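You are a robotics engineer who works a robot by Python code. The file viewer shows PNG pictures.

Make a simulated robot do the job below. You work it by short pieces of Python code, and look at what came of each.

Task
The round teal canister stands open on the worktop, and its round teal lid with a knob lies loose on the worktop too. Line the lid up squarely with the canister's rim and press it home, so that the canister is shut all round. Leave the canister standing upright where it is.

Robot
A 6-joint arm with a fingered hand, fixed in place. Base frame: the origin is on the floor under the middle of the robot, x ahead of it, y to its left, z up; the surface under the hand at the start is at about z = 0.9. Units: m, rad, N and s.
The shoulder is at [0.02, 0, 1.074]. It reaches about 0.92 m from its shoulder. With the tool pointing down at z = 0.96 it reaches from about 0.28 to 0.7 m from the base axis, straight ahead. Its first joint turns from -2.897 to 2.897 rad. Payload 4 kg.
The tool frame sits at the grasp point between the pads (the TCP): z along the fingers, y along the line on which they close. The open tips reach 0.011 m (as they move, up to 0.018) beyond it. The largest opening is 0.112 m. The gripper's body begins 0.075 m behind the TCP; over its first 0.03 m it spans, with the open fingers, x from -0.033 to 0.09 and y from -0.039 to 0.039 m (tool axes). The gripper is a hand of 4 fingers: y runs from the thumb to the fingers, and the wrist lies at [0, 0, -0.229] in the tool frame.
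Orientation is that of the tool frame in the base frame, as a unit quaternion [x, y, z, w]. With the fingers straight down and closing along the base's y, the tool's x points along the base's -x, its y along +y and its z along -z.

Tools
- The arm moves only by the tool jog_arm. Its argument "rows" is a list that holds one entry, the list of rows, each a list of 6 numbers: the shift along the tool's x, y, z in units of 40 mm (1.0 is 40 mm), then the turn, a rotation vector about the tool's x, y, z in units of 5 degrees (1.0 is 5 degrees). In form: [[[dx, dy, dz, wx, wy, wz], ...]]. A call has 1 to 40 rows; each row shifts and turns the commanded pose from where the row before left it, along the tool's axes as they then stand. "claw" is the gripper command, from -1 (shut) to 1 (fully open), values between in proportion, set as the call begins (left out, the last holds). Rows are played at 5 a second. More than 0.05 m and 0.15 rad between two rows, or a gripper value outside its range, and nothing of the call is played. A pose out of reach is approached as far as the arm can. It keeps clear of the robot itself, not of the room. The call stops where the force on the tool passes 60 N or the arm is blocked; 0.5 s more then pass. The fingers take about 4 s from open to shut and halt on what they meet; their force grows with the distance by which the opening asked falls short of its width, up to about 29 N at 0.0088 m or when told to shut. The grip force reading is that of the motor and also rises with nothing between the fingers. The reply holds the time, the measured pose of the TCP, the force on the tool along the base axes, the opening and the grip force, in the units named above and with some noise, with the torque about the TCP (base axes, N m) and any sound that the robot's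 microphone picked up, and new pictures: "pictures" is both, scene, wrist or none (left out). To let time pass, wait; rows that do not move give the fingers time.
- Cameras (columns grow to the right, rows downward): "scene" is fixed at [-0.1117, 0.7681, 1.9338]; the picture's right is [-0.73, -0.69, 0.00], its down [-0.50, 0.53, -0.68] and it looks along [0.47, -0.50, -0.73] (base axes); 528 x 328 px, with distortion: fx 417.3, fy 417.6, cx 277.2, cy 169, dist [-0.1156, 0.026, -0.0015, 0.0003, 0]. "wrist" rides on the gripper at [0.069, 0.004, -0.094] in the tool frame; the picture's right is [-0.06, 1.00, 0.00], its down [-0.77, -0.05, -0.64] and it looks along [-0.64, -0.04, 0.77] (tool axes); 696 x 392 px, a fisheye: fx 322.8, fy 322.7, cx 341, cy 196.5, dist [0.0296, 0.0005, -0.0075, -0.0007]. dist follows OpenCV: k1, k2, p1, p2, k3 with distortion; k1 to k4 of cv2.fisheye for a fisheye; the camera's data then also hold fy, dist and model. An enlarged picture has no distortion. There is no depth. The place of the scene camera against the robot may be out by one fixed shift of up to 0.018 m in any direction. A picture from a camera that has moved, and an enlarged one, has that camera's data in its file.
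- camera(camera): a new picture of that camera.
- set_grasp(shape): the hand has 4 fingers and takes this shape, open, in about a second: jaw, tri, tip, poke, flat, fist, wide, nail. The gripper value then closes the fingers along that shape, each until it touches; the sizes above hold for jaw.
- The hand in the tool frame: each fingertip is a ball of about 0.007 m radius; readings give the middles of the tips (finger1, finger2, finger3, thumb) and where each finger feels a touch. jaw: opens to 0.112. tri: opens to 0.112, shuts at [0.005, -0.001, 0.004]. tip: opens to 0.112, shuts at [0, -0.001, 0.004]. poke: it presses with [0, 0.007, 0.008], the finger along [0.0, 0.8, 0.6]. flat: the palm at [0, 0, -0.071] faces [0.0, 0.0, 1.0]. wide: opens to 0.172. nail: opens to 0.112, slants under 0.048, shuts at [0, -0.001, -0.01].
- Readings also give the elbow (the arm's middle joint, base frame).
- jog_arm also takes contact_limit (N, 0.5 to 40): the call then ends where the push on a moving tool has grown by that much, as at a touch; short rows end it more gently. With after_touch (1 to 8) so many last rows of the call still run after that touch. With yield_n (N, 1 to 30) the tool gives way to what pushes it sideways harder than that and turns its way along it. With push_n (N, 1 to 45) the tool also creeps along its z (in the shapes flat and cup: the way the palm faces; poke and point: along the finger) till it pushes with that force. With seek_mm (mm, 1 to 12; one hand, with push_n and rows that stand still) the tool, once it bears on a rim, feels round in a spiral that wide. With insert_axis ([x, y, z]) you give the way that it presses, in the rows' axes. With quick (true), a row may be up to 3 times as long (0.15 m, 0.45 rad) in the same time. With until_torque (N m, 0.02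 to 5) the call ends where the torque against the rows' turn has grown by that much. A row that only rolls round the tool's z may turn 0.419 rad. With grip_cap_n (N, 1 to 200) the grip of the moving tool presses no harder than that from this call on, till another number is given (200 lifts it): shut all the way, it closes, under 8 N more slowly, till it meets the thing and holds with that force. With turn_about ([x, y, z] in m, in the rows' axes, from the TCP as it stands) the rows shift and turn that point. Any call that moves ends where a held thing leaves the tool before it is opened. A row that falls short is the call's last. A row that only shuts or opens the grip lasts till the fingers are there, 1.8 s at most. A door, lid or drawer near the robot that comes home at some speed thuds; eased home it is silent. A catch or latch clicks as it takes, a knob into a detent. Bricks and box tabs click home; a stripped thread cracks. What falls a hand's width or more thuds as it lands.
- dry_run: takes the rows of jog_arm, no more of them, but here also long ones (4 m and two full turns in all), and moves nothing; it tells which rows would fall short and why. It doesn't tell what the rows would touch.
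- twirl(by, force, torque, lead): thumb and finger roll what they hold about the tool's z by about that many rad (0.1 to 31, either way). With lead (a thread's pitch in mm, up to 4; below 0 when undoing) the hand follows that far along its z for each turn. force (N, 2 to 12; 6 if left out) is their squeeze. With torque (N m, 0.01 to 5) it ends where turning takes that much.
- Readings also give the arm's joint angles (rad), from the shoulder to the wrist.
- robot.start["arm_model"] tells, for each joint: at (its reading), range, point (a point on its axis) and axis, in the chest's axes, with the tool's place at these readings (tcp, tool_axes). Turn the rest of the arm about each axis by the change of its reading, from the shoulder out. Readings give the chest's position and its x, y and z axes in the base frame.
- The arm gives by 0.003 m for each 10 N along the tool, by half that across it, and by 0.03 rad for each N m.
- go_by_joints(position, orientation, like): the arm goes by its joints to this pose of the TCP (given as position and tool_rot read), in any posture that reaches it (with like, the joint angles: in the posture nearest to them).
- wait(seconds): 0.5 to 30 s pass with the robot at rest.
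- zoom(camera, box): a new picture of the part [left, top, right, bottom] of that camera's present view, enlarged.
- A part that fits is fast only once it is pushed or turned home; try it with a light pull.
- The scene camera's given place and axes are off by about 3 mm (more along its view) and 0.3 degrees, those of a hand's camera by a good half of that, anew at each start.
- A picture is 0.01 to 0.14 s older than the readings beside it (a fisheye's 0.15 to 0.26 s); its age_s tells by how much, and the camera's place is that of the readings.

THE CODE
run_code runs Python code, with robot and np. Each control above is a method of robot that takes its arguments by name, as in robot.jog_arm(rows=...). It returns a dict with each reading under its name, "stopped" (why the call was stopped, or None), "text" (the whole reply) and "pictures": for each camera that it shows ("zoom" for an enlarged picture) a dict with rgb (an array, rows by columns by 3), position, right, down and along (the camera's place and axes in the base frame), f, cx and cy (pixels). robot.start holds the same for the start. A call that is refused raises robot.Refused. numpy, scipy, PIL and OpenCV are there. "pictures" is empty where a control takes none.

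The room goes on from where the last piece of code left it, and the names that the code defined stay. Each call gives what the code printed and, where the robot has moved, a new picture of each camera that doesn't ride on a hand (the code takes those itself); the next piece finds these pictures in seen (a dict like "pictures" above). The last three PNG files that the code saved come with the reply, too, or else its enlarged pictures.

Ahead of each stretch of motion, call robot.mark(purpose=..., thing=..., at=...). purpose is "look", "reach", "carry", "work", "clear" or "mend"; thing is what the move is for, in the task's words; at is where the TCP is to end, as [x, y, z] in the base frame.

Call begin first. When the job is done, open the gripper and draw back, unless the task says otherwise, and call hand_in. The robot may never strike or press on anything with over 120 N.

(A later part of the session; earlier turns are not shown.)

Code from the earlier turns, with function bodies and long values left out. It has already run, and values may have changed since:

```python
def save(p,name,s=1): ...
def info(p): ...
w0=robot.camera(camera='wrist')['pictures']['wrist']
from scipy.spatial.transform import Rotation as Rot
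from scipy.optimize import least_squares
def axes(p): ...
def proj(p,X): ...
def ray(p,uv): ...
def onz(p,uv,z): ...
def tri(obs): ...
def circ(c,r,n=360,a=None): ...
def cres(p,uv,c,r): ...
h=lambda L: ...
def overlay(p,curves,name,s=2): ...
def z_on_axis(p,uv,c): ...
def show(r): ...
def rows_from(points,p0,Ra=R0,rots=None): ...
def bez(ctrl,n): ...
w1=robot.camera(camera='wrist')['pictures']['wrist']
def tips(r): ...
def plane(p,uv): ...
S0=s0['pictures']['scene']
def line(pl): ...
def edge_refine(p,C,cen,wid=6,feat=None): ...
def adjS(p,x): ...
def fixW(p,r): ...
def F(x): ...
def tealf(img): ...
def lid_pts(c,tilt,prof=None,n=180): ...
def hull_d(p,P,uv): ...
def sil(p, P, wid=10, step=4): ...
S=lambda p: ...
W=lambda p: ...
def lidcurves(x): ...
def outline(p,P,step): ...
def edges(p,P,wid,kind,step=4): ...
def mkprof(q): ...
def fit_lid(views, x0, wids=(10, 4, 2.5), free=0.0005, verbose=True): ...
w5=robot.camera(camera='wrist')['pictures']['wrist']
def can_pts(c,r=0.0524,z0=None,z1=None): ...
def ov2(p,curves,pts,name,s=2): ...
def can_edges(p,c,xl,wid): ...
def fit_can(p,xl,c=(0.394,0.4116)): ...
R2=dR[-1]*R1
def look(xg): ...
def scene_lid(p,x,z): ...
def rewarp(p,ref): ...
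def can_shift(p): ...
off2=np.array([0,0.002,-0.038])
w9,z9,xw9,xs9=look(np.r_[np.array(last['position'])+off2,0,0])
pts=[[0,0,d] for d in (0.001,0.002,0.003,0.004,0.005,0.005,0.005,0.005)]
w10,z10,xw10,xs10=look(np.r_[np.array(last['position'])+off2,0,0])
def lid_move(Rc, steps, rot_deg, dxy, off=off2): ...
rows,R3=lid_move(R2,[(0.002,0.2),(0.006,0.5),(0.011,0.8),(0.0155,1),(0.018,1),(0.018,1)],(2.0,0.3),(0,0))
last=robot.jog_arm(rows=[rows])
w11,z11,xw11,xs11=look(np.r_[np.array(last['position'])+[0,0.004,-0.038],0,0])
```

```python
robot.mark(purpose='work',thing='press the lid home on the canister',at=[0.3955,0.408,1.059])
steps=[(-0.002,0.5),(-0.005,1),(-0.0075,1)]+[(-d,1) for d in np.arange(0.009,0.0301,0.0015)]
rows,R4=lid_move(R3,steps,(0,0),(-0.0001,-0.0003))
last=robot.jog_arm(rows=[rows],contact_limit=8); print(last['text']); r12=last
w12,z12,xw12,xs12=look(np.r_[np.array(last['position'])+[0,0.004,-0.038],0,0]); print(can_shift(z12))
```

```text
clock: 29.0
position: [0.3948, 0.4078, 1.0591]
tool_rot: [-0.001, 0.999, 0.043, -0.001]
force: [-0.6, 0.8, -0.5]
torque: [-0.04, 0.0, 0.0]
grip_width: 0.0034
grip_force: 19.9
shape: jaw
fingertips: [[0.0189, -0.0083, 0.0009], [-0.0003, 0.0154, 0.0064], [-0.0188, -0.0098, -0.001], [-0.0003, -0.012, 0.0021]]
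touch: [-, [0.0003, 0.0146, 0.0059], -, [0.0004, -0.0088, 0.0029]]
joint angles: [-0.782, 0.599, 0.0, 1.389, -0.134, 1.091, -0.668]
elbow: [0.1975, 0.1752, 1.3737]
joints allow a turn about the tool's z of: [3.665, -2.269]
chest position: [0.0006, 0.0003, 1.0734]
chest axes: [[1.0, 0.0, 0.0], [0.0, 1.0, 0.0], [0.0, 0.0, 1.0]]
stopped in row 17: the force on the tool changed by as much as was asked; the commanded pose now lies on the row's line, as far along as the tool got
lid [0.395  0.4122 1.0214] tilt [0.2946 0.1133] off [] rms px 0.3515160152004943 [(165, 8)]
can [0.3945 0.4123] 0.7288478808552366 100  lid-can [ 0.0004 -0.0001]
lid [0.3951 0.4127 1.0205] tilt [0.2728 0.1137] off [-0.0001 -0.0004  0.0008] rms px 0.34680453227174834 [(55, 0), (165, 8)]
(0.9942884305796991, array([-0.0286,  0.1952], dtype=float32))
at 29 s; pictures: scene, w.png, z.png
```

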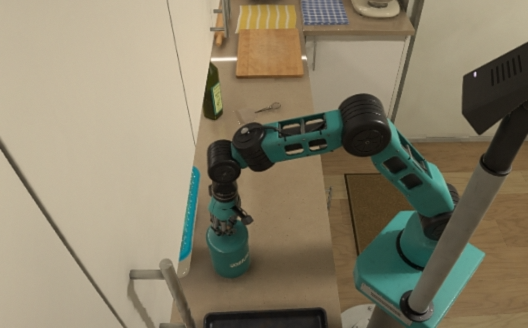

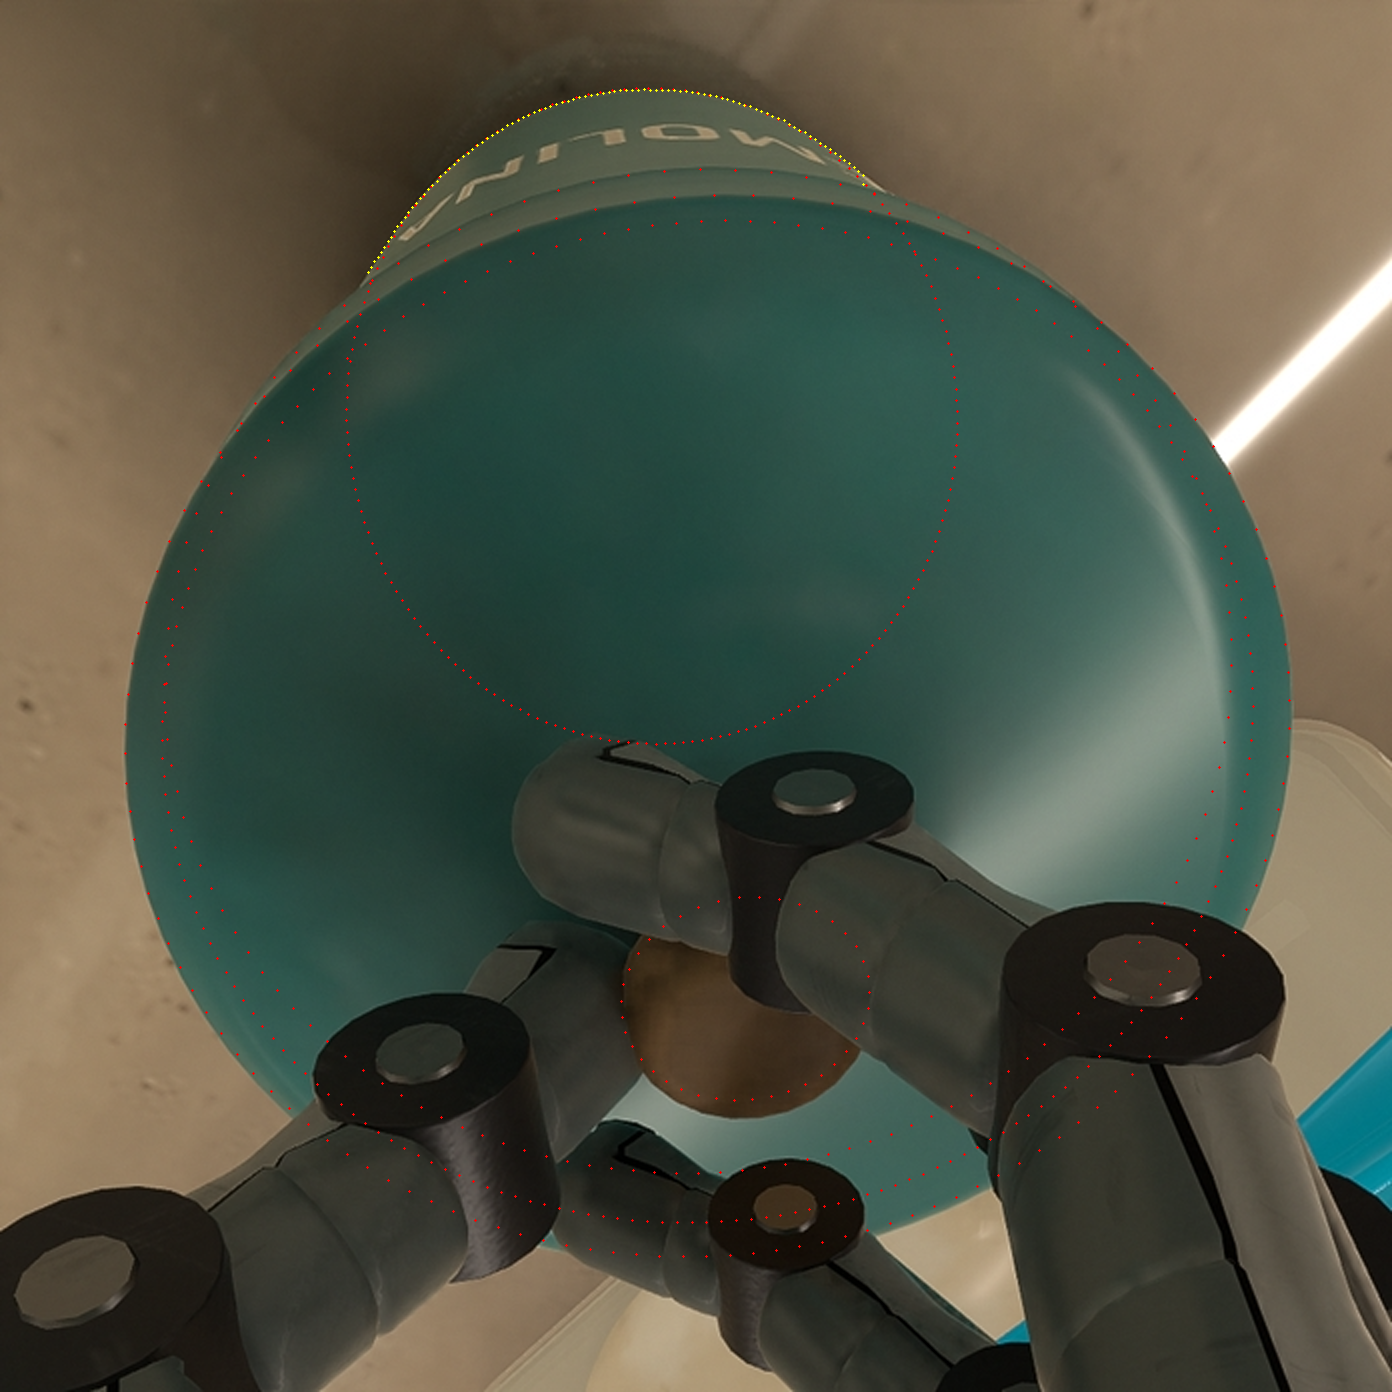

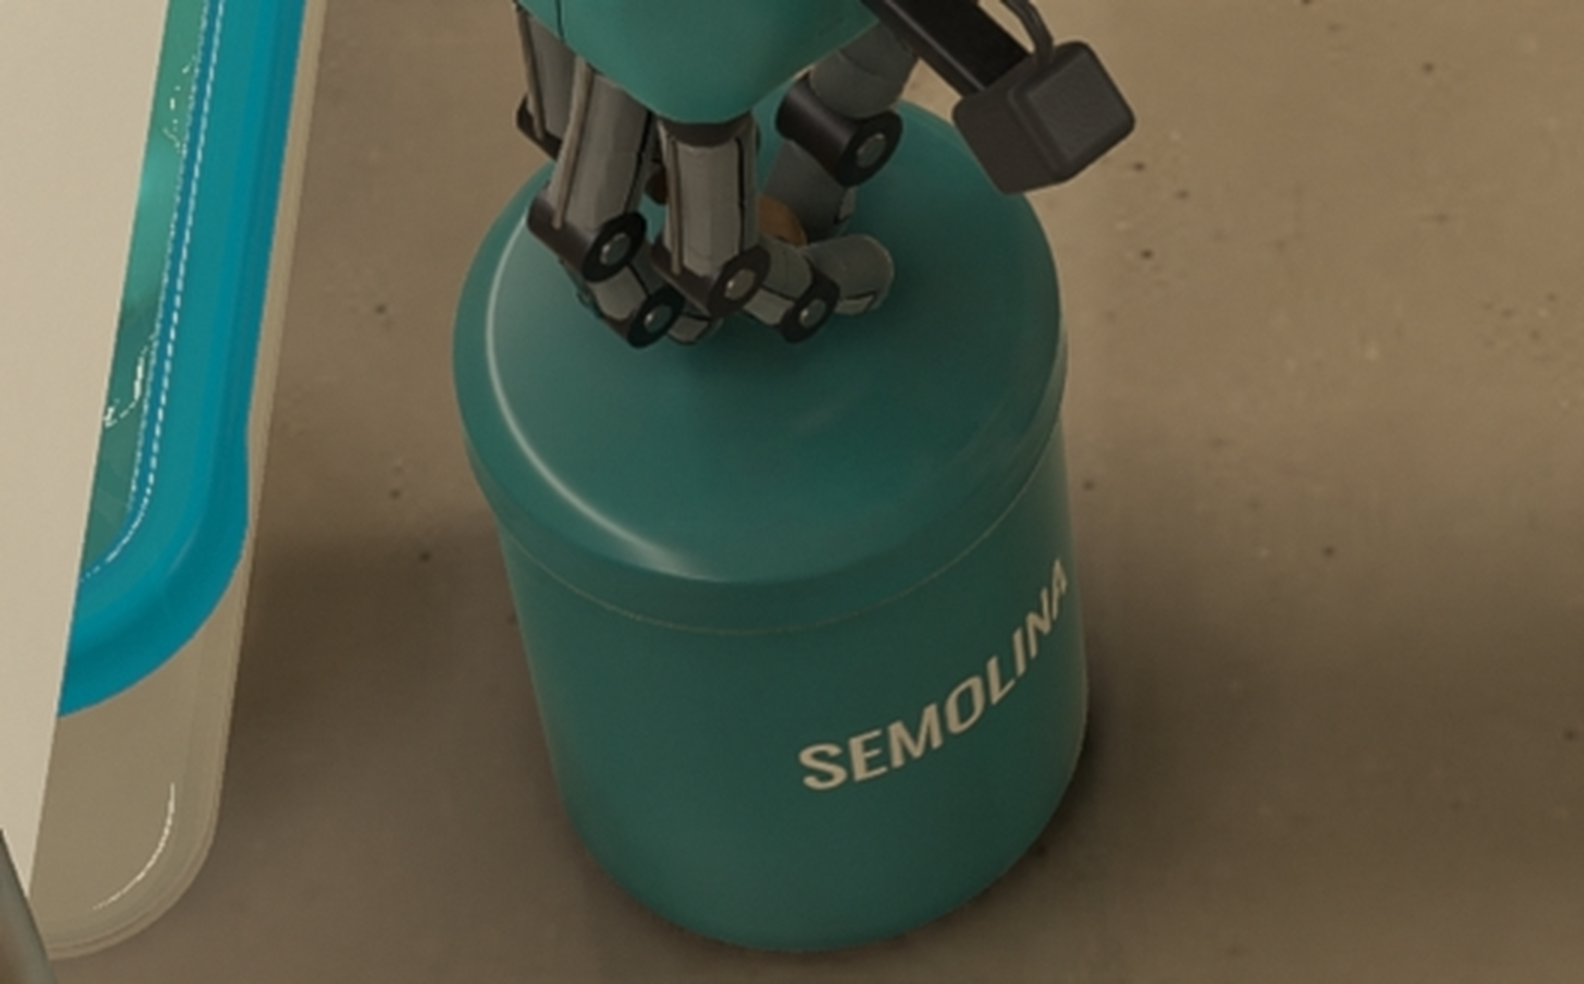

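```python
pts=[[0,0,-d] for d in np.arange(0.0015,0.0121,0.0015)]
last=robot.jog_arm(rows=[rows_from(pts,[0,0,0],R4)],contact_limit=13); print(last['text']); r13=last
w13,z13,xw13,xs13=look(np.r_[np.array(last['position'])+[0,0.004,-0.038],0,0]); print(can_shift(z13))
```

```text
clock: 30.6
position: [0.3945, 0.408, 1.059]
tool_rot: [-0.001, 0.999, 0.043, -0.001]
force: [-1.0, 0.1, -0.3]
torque: [-0.02, 0.0, 0.01]
grip_width: 0.0038
grip_force: 19.7
shape: jaw
fingertips: [[0.0189, -0.0083, 0.0009], [-0.0003, 0.0154, 0.0064], [-0.0188, -0.0098, -0.001], [-0.0003, -0.012, 0.0021]]
touch: [-, [-0.0003, 0.014, 0.0057], -, [-0.0001, -0.0088, 0.0027]]
joint angles: [-0.784, 0.597, 0.0, 1.389, -0.134, 1.089, -0.668]
elbow: [0.1975, 0.1752, 1.3737]
joints allow a turn about the tool's z of: [3.665, -2.269]
chest position: [0.0006, 0.0003, 1.0734]
chest axes: [[1.0, 0.0, 0.0], [0.0, 1.0, 0.0], [0.0, 0.0, 1.0]]
stopped in row 5: the force on the tool changed by as much as was asked; the commanded pose now lies on the row's line, as far along as the tool got
lid [0.3946 0.4125 1.0213] tilt [0.2032 0.1187] off [] rms px 0.353827368185196 [(164, 8)]
can [0.3944 0.4125] 0.7289902825282439 99  lid-can [ 0.0002 -0.0001]
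lid [0.3946 0.4129 1.0206] tilt [0.1994 0.1256] off [-0.     -0.0004  0.0007] rms px 0.33922165326212356 [(55, 0), (164, 8)]
(0.996680367728793, array([-0.0481,  0.5045], dtype=float32))
at 31 s; pictures: scene, w.png, z.png
```

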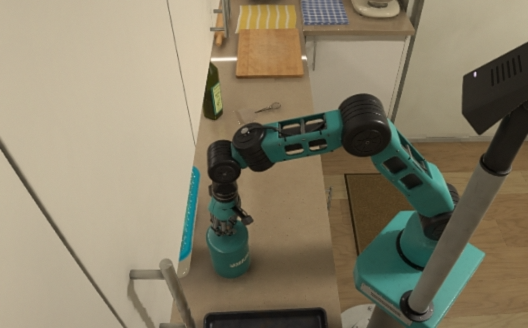

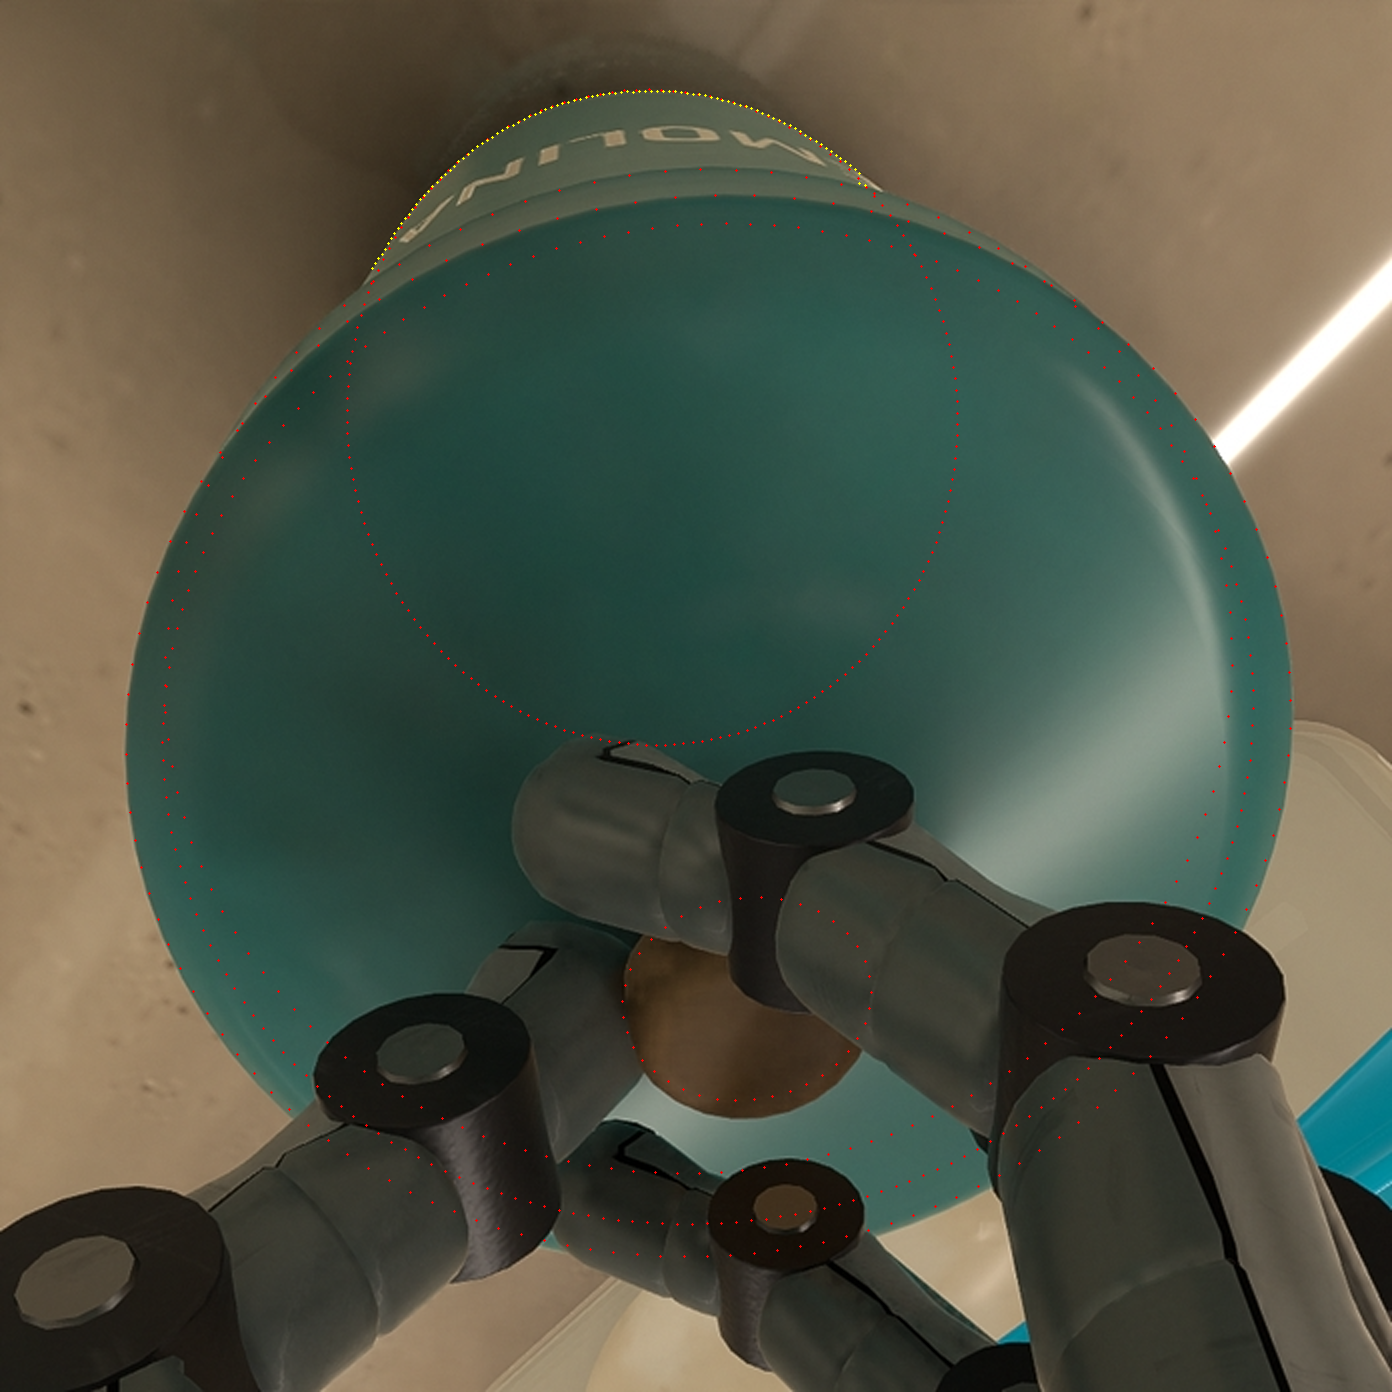

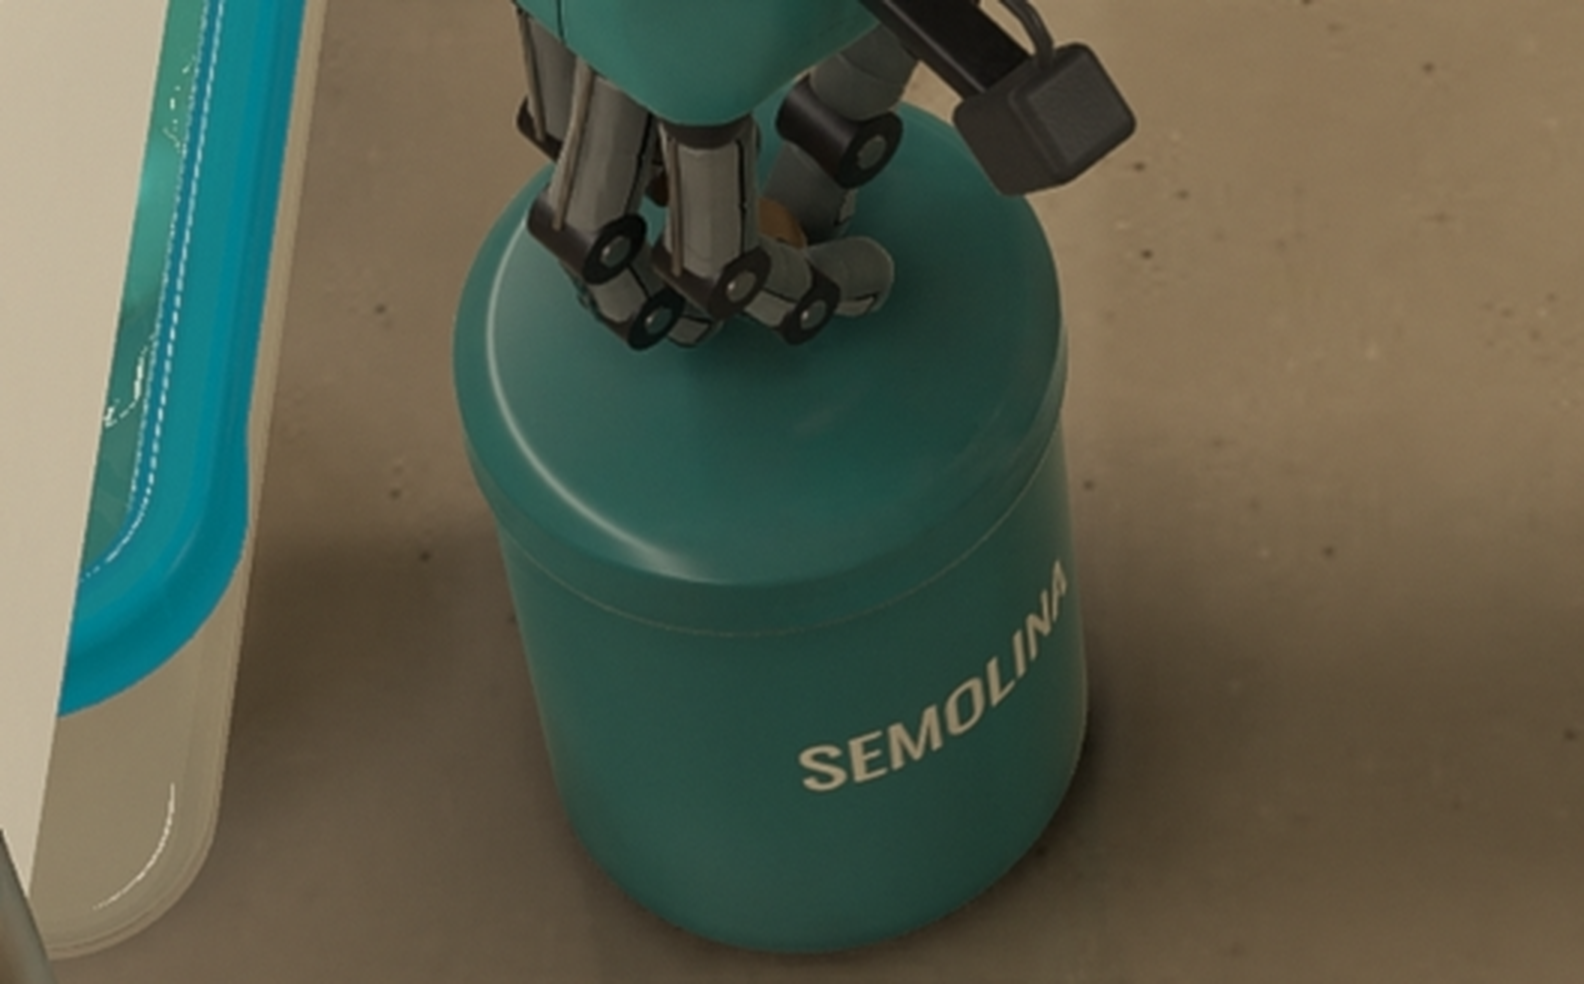

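```python
robot.mark(purpose='work',thing='check the lid with a light pull',at=[0.3945,0.408,1.063])
pts=[[0,0,d] for d in (0.001,0.002,0.003,0.004,0.004,0.004,0.004)]
last=robot.jog_arm(rows=[rows_from(pts,[0,0,0],R4)],contact_limit=3.5); print(last['text']); r14=last
w14,z14,xw14,xs14=look(np.r_[np.array(last['position'])+[0,0.004,-0.038],0,0]); print(can_shift(z14))
# cabinet underside from the mirrored light strips, as level lines
def hline(obs,x0):
    def f(x):
        n=np.array([np.cos(x[0]),np.sin(x[0])]); r=[]
        for p,uv in obs:
            P=onz(p,uv,x[2]); r.append((P[:,:2]@n-x[1])/np.linalg.norm(P-p['position'],axis=1))
        return np.concatenate(r)
    o=least_squares(f,x0); return o.x,1.8-o.x[2],np.std(o.fun)
print(hline([(W(w0),h([(493,601),(700,436),(832,330),(952,230)])),(W(w1),h([(462,638),(645,500),(684,468),(835,350),(975,235),(1243,0)])),(W(w5),h([(884,112),(1005,0),(342,672)]))],[0.75,0.95,0.35]))
print(hline([(S(S0),h([(425,119),(470,118),(610,116)])),(W(w0),h([(212,578),(313,628)])),(W(w1),h([(128,493),(288,585)])),(W(w5),h([(22,530),(198,624),(318,674)]))],[-0.8,1.85,0.35]))
```

```text
clock: 31.8
position: [0.3952, 0.4084, 1.0609]
tool_rot: [-0.001, 0.999, 0.043, -0.001]
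force: [-0.1, 0.4, 0.2]
torque: [-0.01, 0.0, 0.02]
grip_width: 0.0038
grip_force: 20.2
shape: jaw
fingertips: [[0.0189, -0.0083, 0.0009], [-0.0003, 0.0154, 0.0064], [-0.0188, -0.0098, -0.001], [-0.0003, -0.012, 0.0021]]
touch: [-, [-0.0004, 0.0138, 0.0059], -, [0.0, -0.0103, 0.0038]]
joint angles: [-0.784, 0.597, 0.0, 1.386, -0.134, 1.094, -0.668]
elbow: [0.1972, 0.1768, 1.3767]
joints allow a turn about the tool's z of: [3.665, -2.269]
chest position: [0.0006, 0.0003, 1.0734]
chest axes: [[1.0, 0.0, 0.0], [0.0, 1.0, 0.0], [0.0, 0.0, 1.0]]
stopped in row 3: the force on the tool changed by as much as was asked; the commanded pose now lies on the row's line, as far along as the tool got
lid [0.3948 0.4111 1.023 ] tilt [0.0748 0.2672] off [] rms px 0.347056988922558 [(165, 7)]
can [0.3943 0.4108] 0.7220489689486439 100  lid-can [0.0005 0.0003]
lid [0.3948 0.4128 1.0222] tilt [0.0601 0.2856] off [-0.     -0.0017  0.0009] rms px 0.37101352521541214 [(52, 0), (165, 7)]
(0.996583769157653, array([0.005 , 0.4946], dtype=float32))
(array([0.7851, 0.8989, 0.3942]), np.float64(1.4057774807850008), np.float64(0.0013459180220202684))
(array([-0.768 ,  1.8785,  0.3772]), np.float64(1.4228178322540586), np.float64(0.0019163589689699088))
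at 32 s; pictures: scene, w.png, z.png
```

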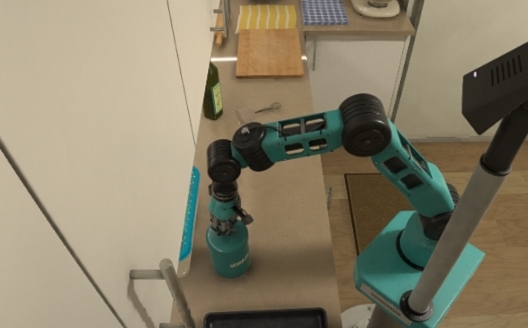

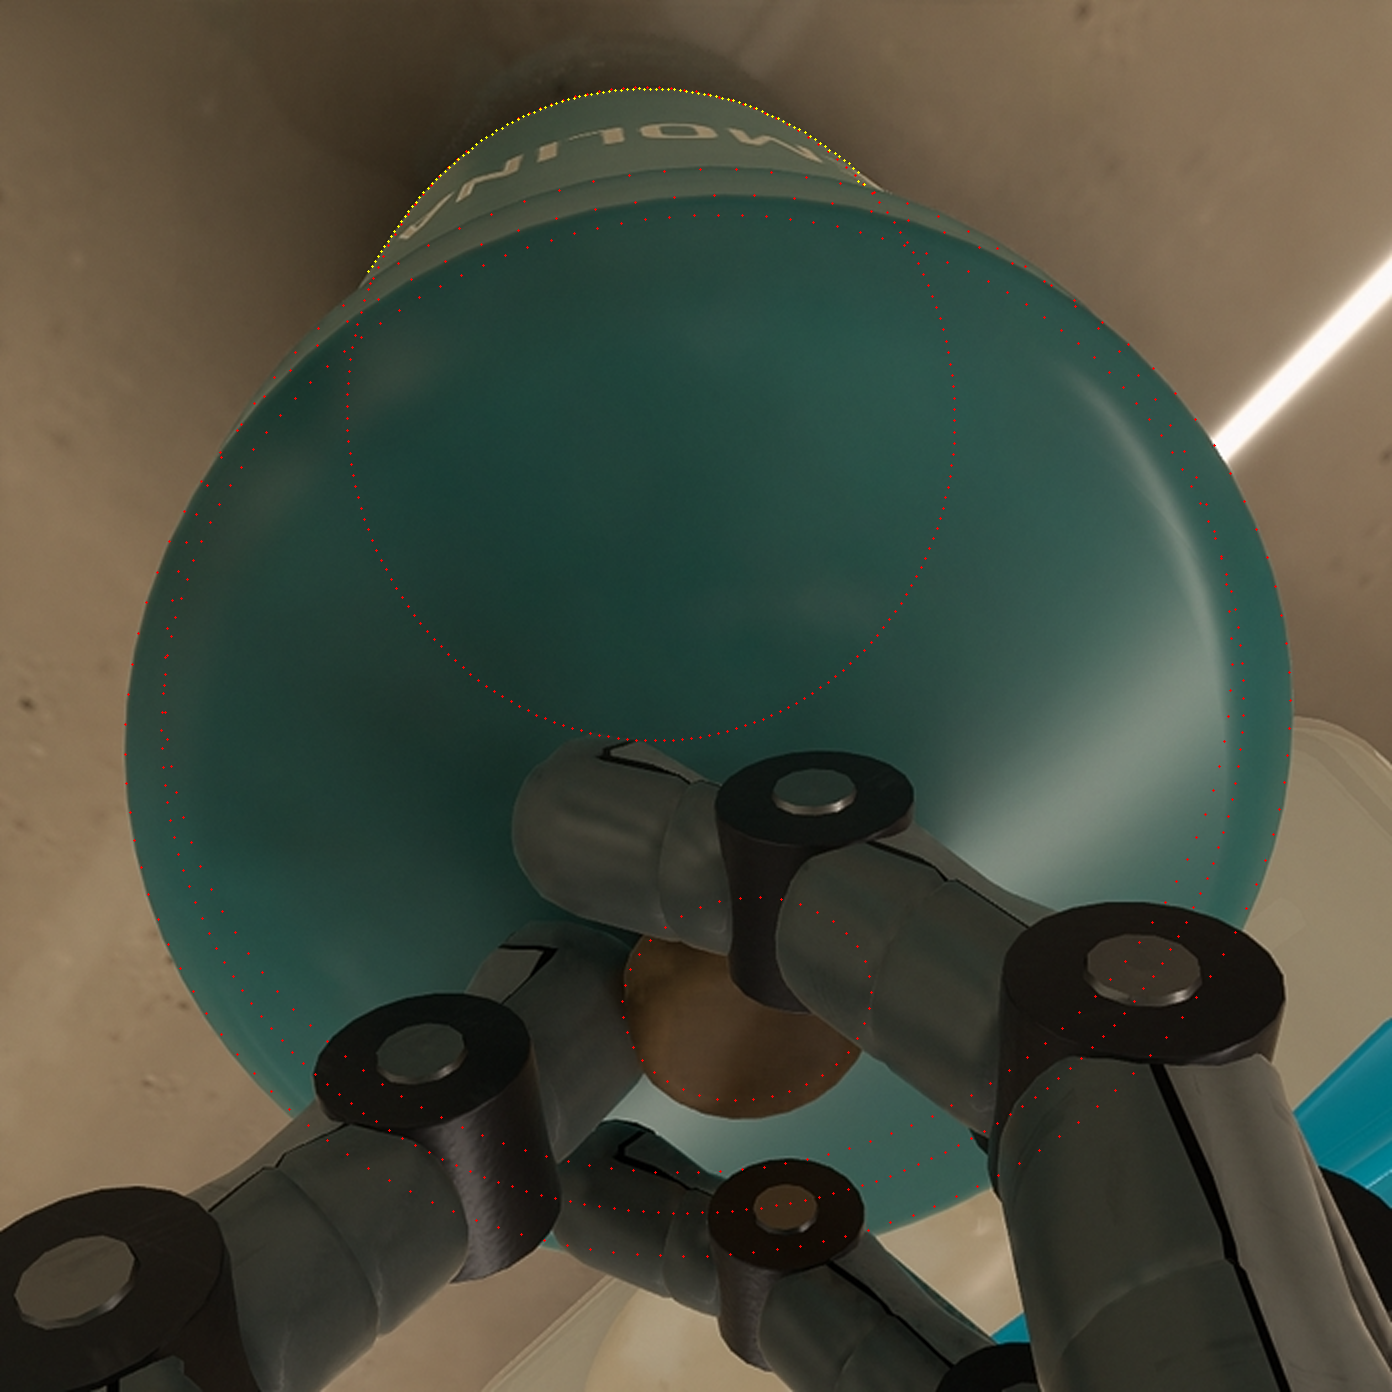

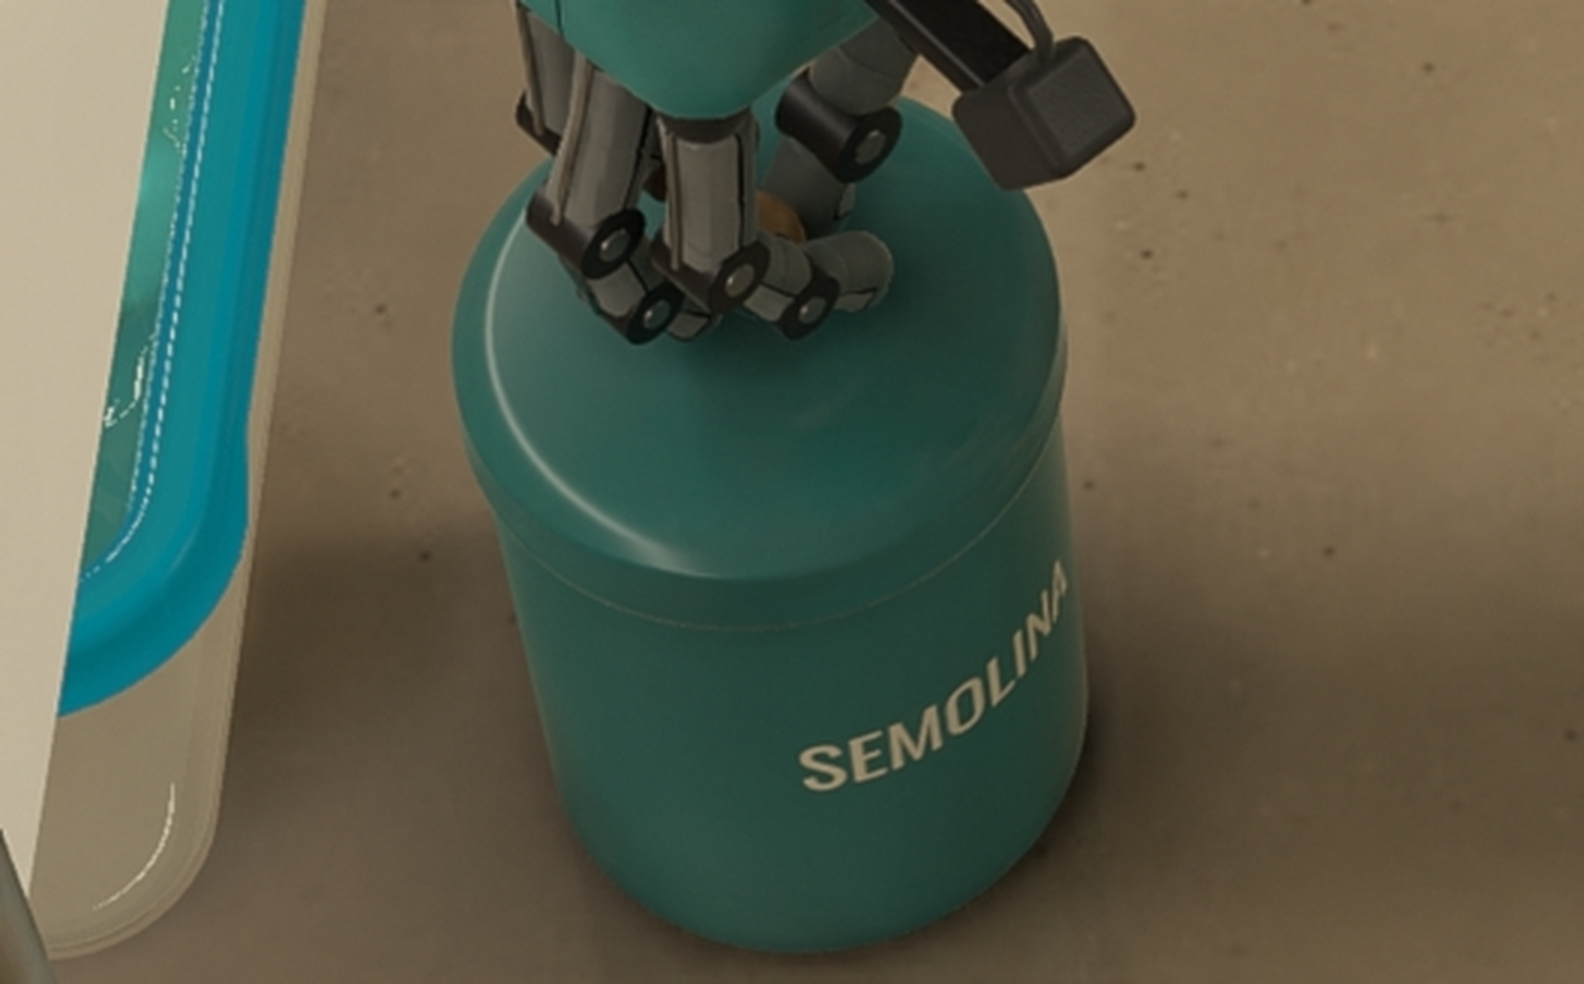

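```python
pts=[[0,0,d] for d in (0.001,0.002,0.003,0.004,0.004,0.004,0.004)]
last=robot.jog_arm(rows=[rows_from(pts,[0,0,0],R4)]); print(last['text']); r15=last
w15,z15,xw15,xs15=look(np.r_[np.array(last['position'])+[0,0.004,-0.038],0,0]); print(can_shift(z15))
```

```text
clock: 33.3
position: [0.3947, 0.4071, 1.0648]
tool_rot: [-0.001, 0.999, 0.043, -0.001]
force: [0.1, -0.1, 0.0]
mean force: [-0.37, -0.13, -0.85]
torque: [-0.02, -0.01, -0.01]
grip_width: 0.004
grip_force: 19.5
shape: jaw
fingertips: [[0.0189, -0.0083, 0.0009], [-0.0003, 0.0154, 0.0064], [-0.0188, -0.0098, -0.001], [-0.0003, -0.012, 0.0021]]
touch: [-, [-0.0002, 0.0146, 0.0057], -, [-0.0001, -0.0089, 0.0042]]
joint angles: [-0.782, 0.593, 0.0, 1.379, -0.138, 1.103, -0.665]
elbow: [0.196, 0.1739, 1.377]
joints allow a turn about the tool's z of: [3.665, -2.269]
chest position: [0.0006, 0.0003, 1.0734]
chest axes: [[1.0, 0.0, 0.0], [0.0, 1.0, 0.0], [0.0, 0.0, 1.0]]
lid [0.3952 0.4117 1.0271] tilt [0.2796 0.133 ] off [] rms px 0.3481186760154804 [(161, 7)]
can [0.395  0.4118] 0.7565938678409044 100  lid-can [ 0.0003 -0.0001]
lid [0.395  0.4126 1.0257] tilt [0.2578 0.1375] off [ 0.0002 -0.0008  0.0015] rms px 0.3609544807843754 [(54, 0), (162, 7)]
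(0.9966972459262522, array([0.0167, 0.5057], dtype=float32))
at 33 s; pictures: scene, w.png, z.png
```

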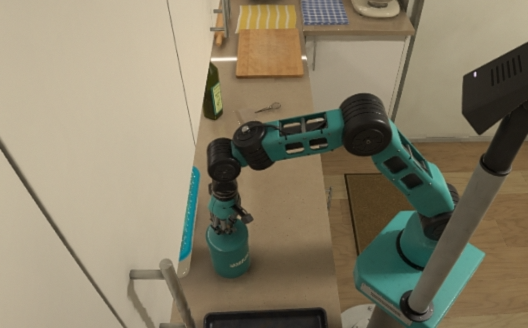

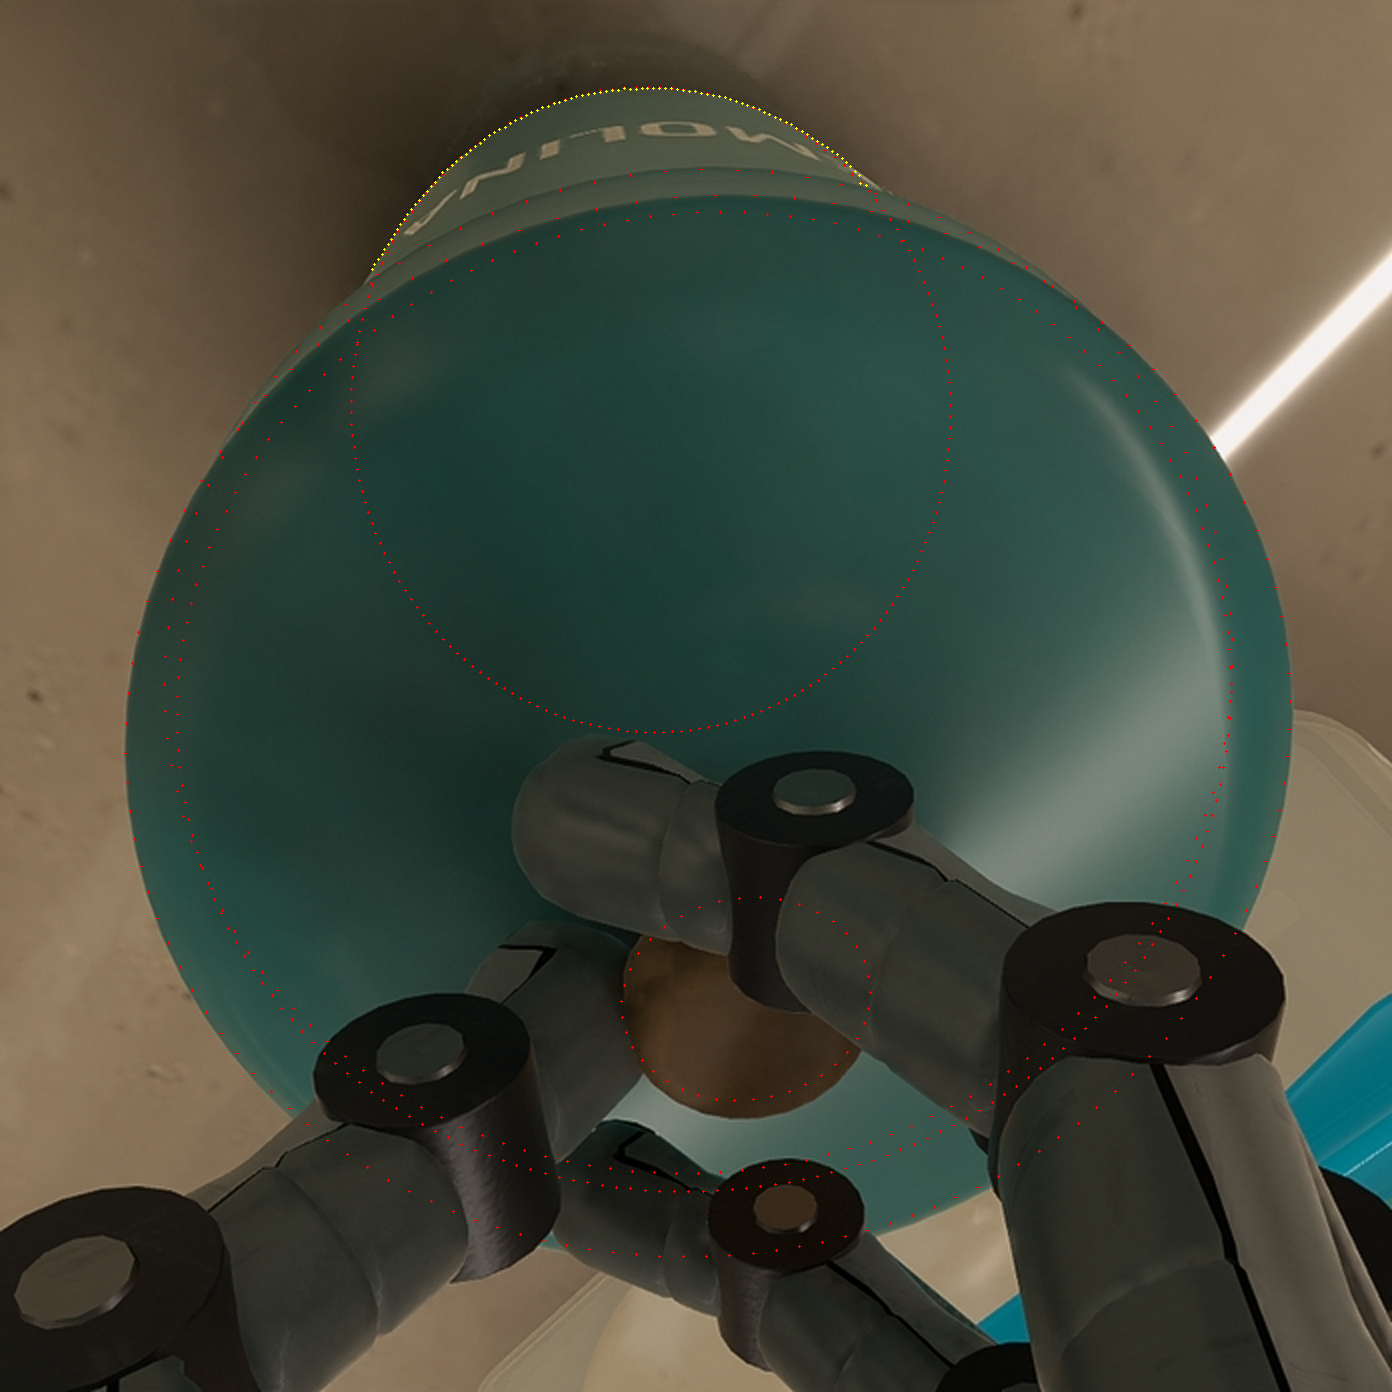

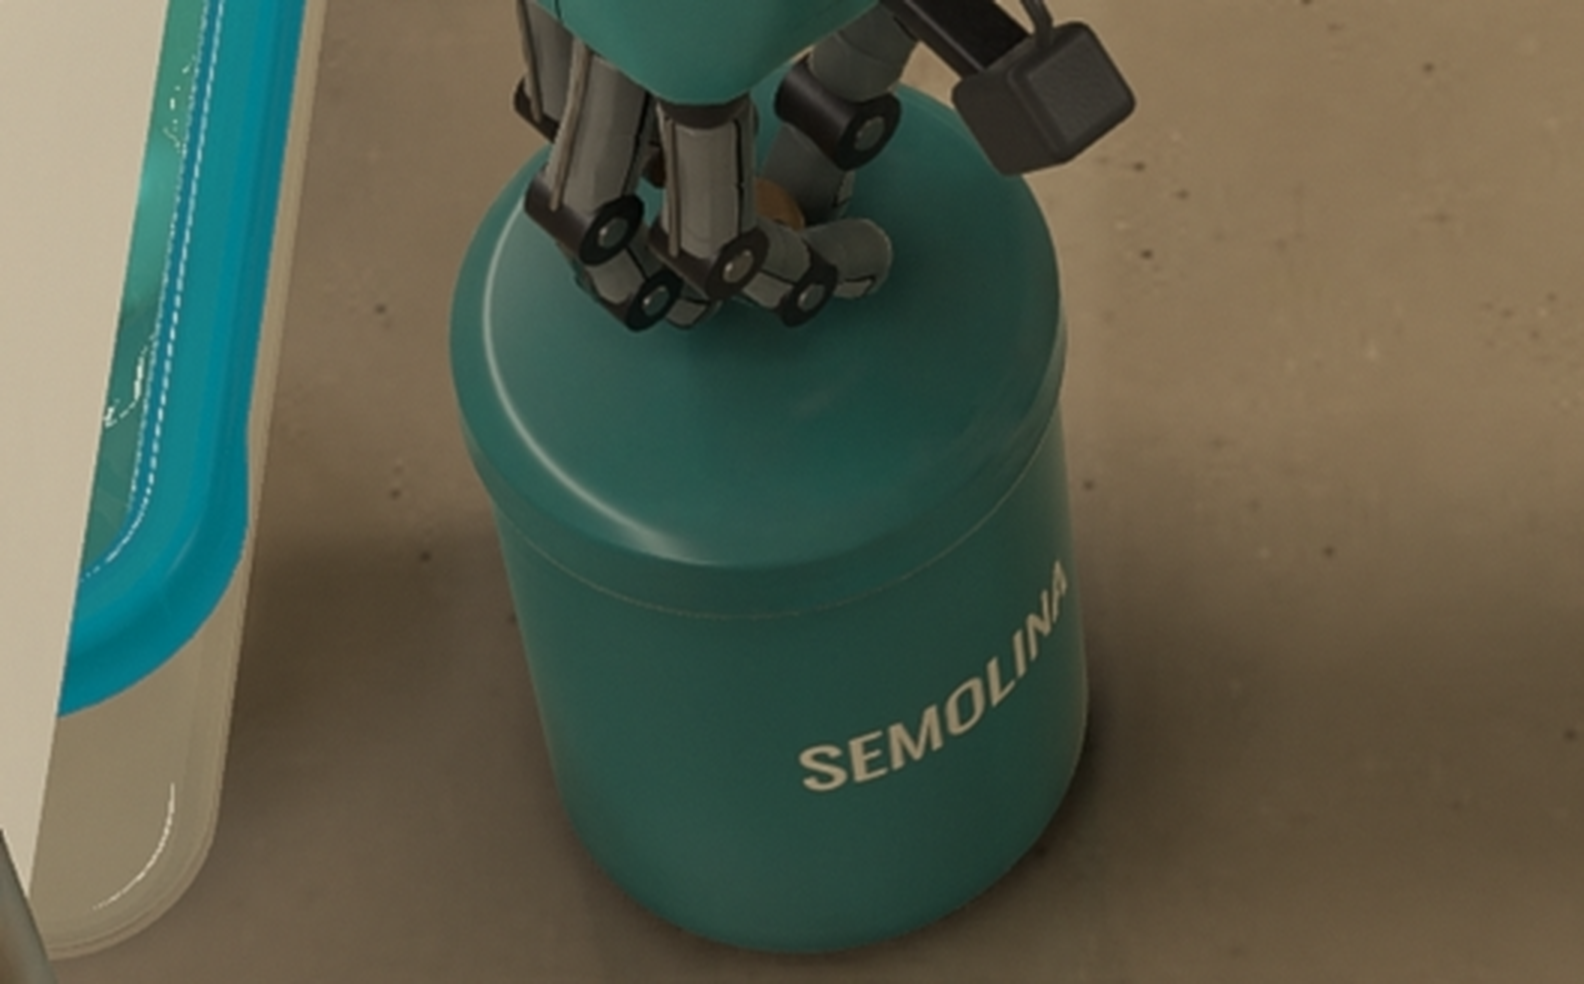

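```python
robot.mark(purpose='mend',thing='lift the loose lid well clear of the canister',at=[0.3948,0.4078,1.12])
u=(1-np.cos(np.pi*np.arange(1,8)/7))/2
last=robot.jog_arm(rows=[rows_from([[0,0,0.055*k] for k in u],[0,0,0],R4)]); print(last['text']); r16=last
w16,z16,xw16,xs16=look(np.r_[np.array(last['position'])+[0,0.004,-0.038],0,0]); print(can_shift(z16))
```

```text
clock: 35.0
position: [0.3963, 0.4076, 1.1184]
tool_rot: [0.0, 0.999, 0.043, -0.001]
force: [0.6, 0.3, -0.4]
torque: [-0.05, 0.01, 0.02]
grip_width: 0.0035
grip_force: 19.7
shape: jaw
fingertips: [[0.0189, -0.0083, 0.0009], [-0.0003, 0.0154, 0.0064], [-0.0188, -0.0098, -0.001], [-0.0003, -0.012, 0.0021]]
touch: [-, [0.0008, 0.0131, 0.0066], -, [-0.0001, -0.0104, 0.004]]
joint angles: [-0.771, 0.565, 0.0, 1.244, -0.208, 1.265, -0.599]
elbow: [0.1925, 0.1673, 1.3818]
joints allow a turn about the tool's z of: [3.491, -2.443]
chest position: [0.0006, 0.0003, 1.0734]
chest axes: [[1.0, 0.0, 0.0], [0.0, 1.0, 0.0], [0.0, 0.0, 1.0]]
lid [0.3961 0.4125 1.0821] tilt [ 0.8782 -0.1758] off [] rms px 0.3162609746662167 [(150, 6)]
can [0.3942 0.4125] 1.049035479243609 116  lid-can [0.0019 0.0001]
lid [0.396  0.413  1.0797] tilt [ 0.8626 -0.1567] off [ 0.     -0.0005  0.0023] rms px 0.35421082508710133 [(46, 0), (151, 6)]
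(0.9968583791965728, array([0.0124, 0.5056], dtype=float32))
at 35 s; pictures: scene, w.png, z.png
```

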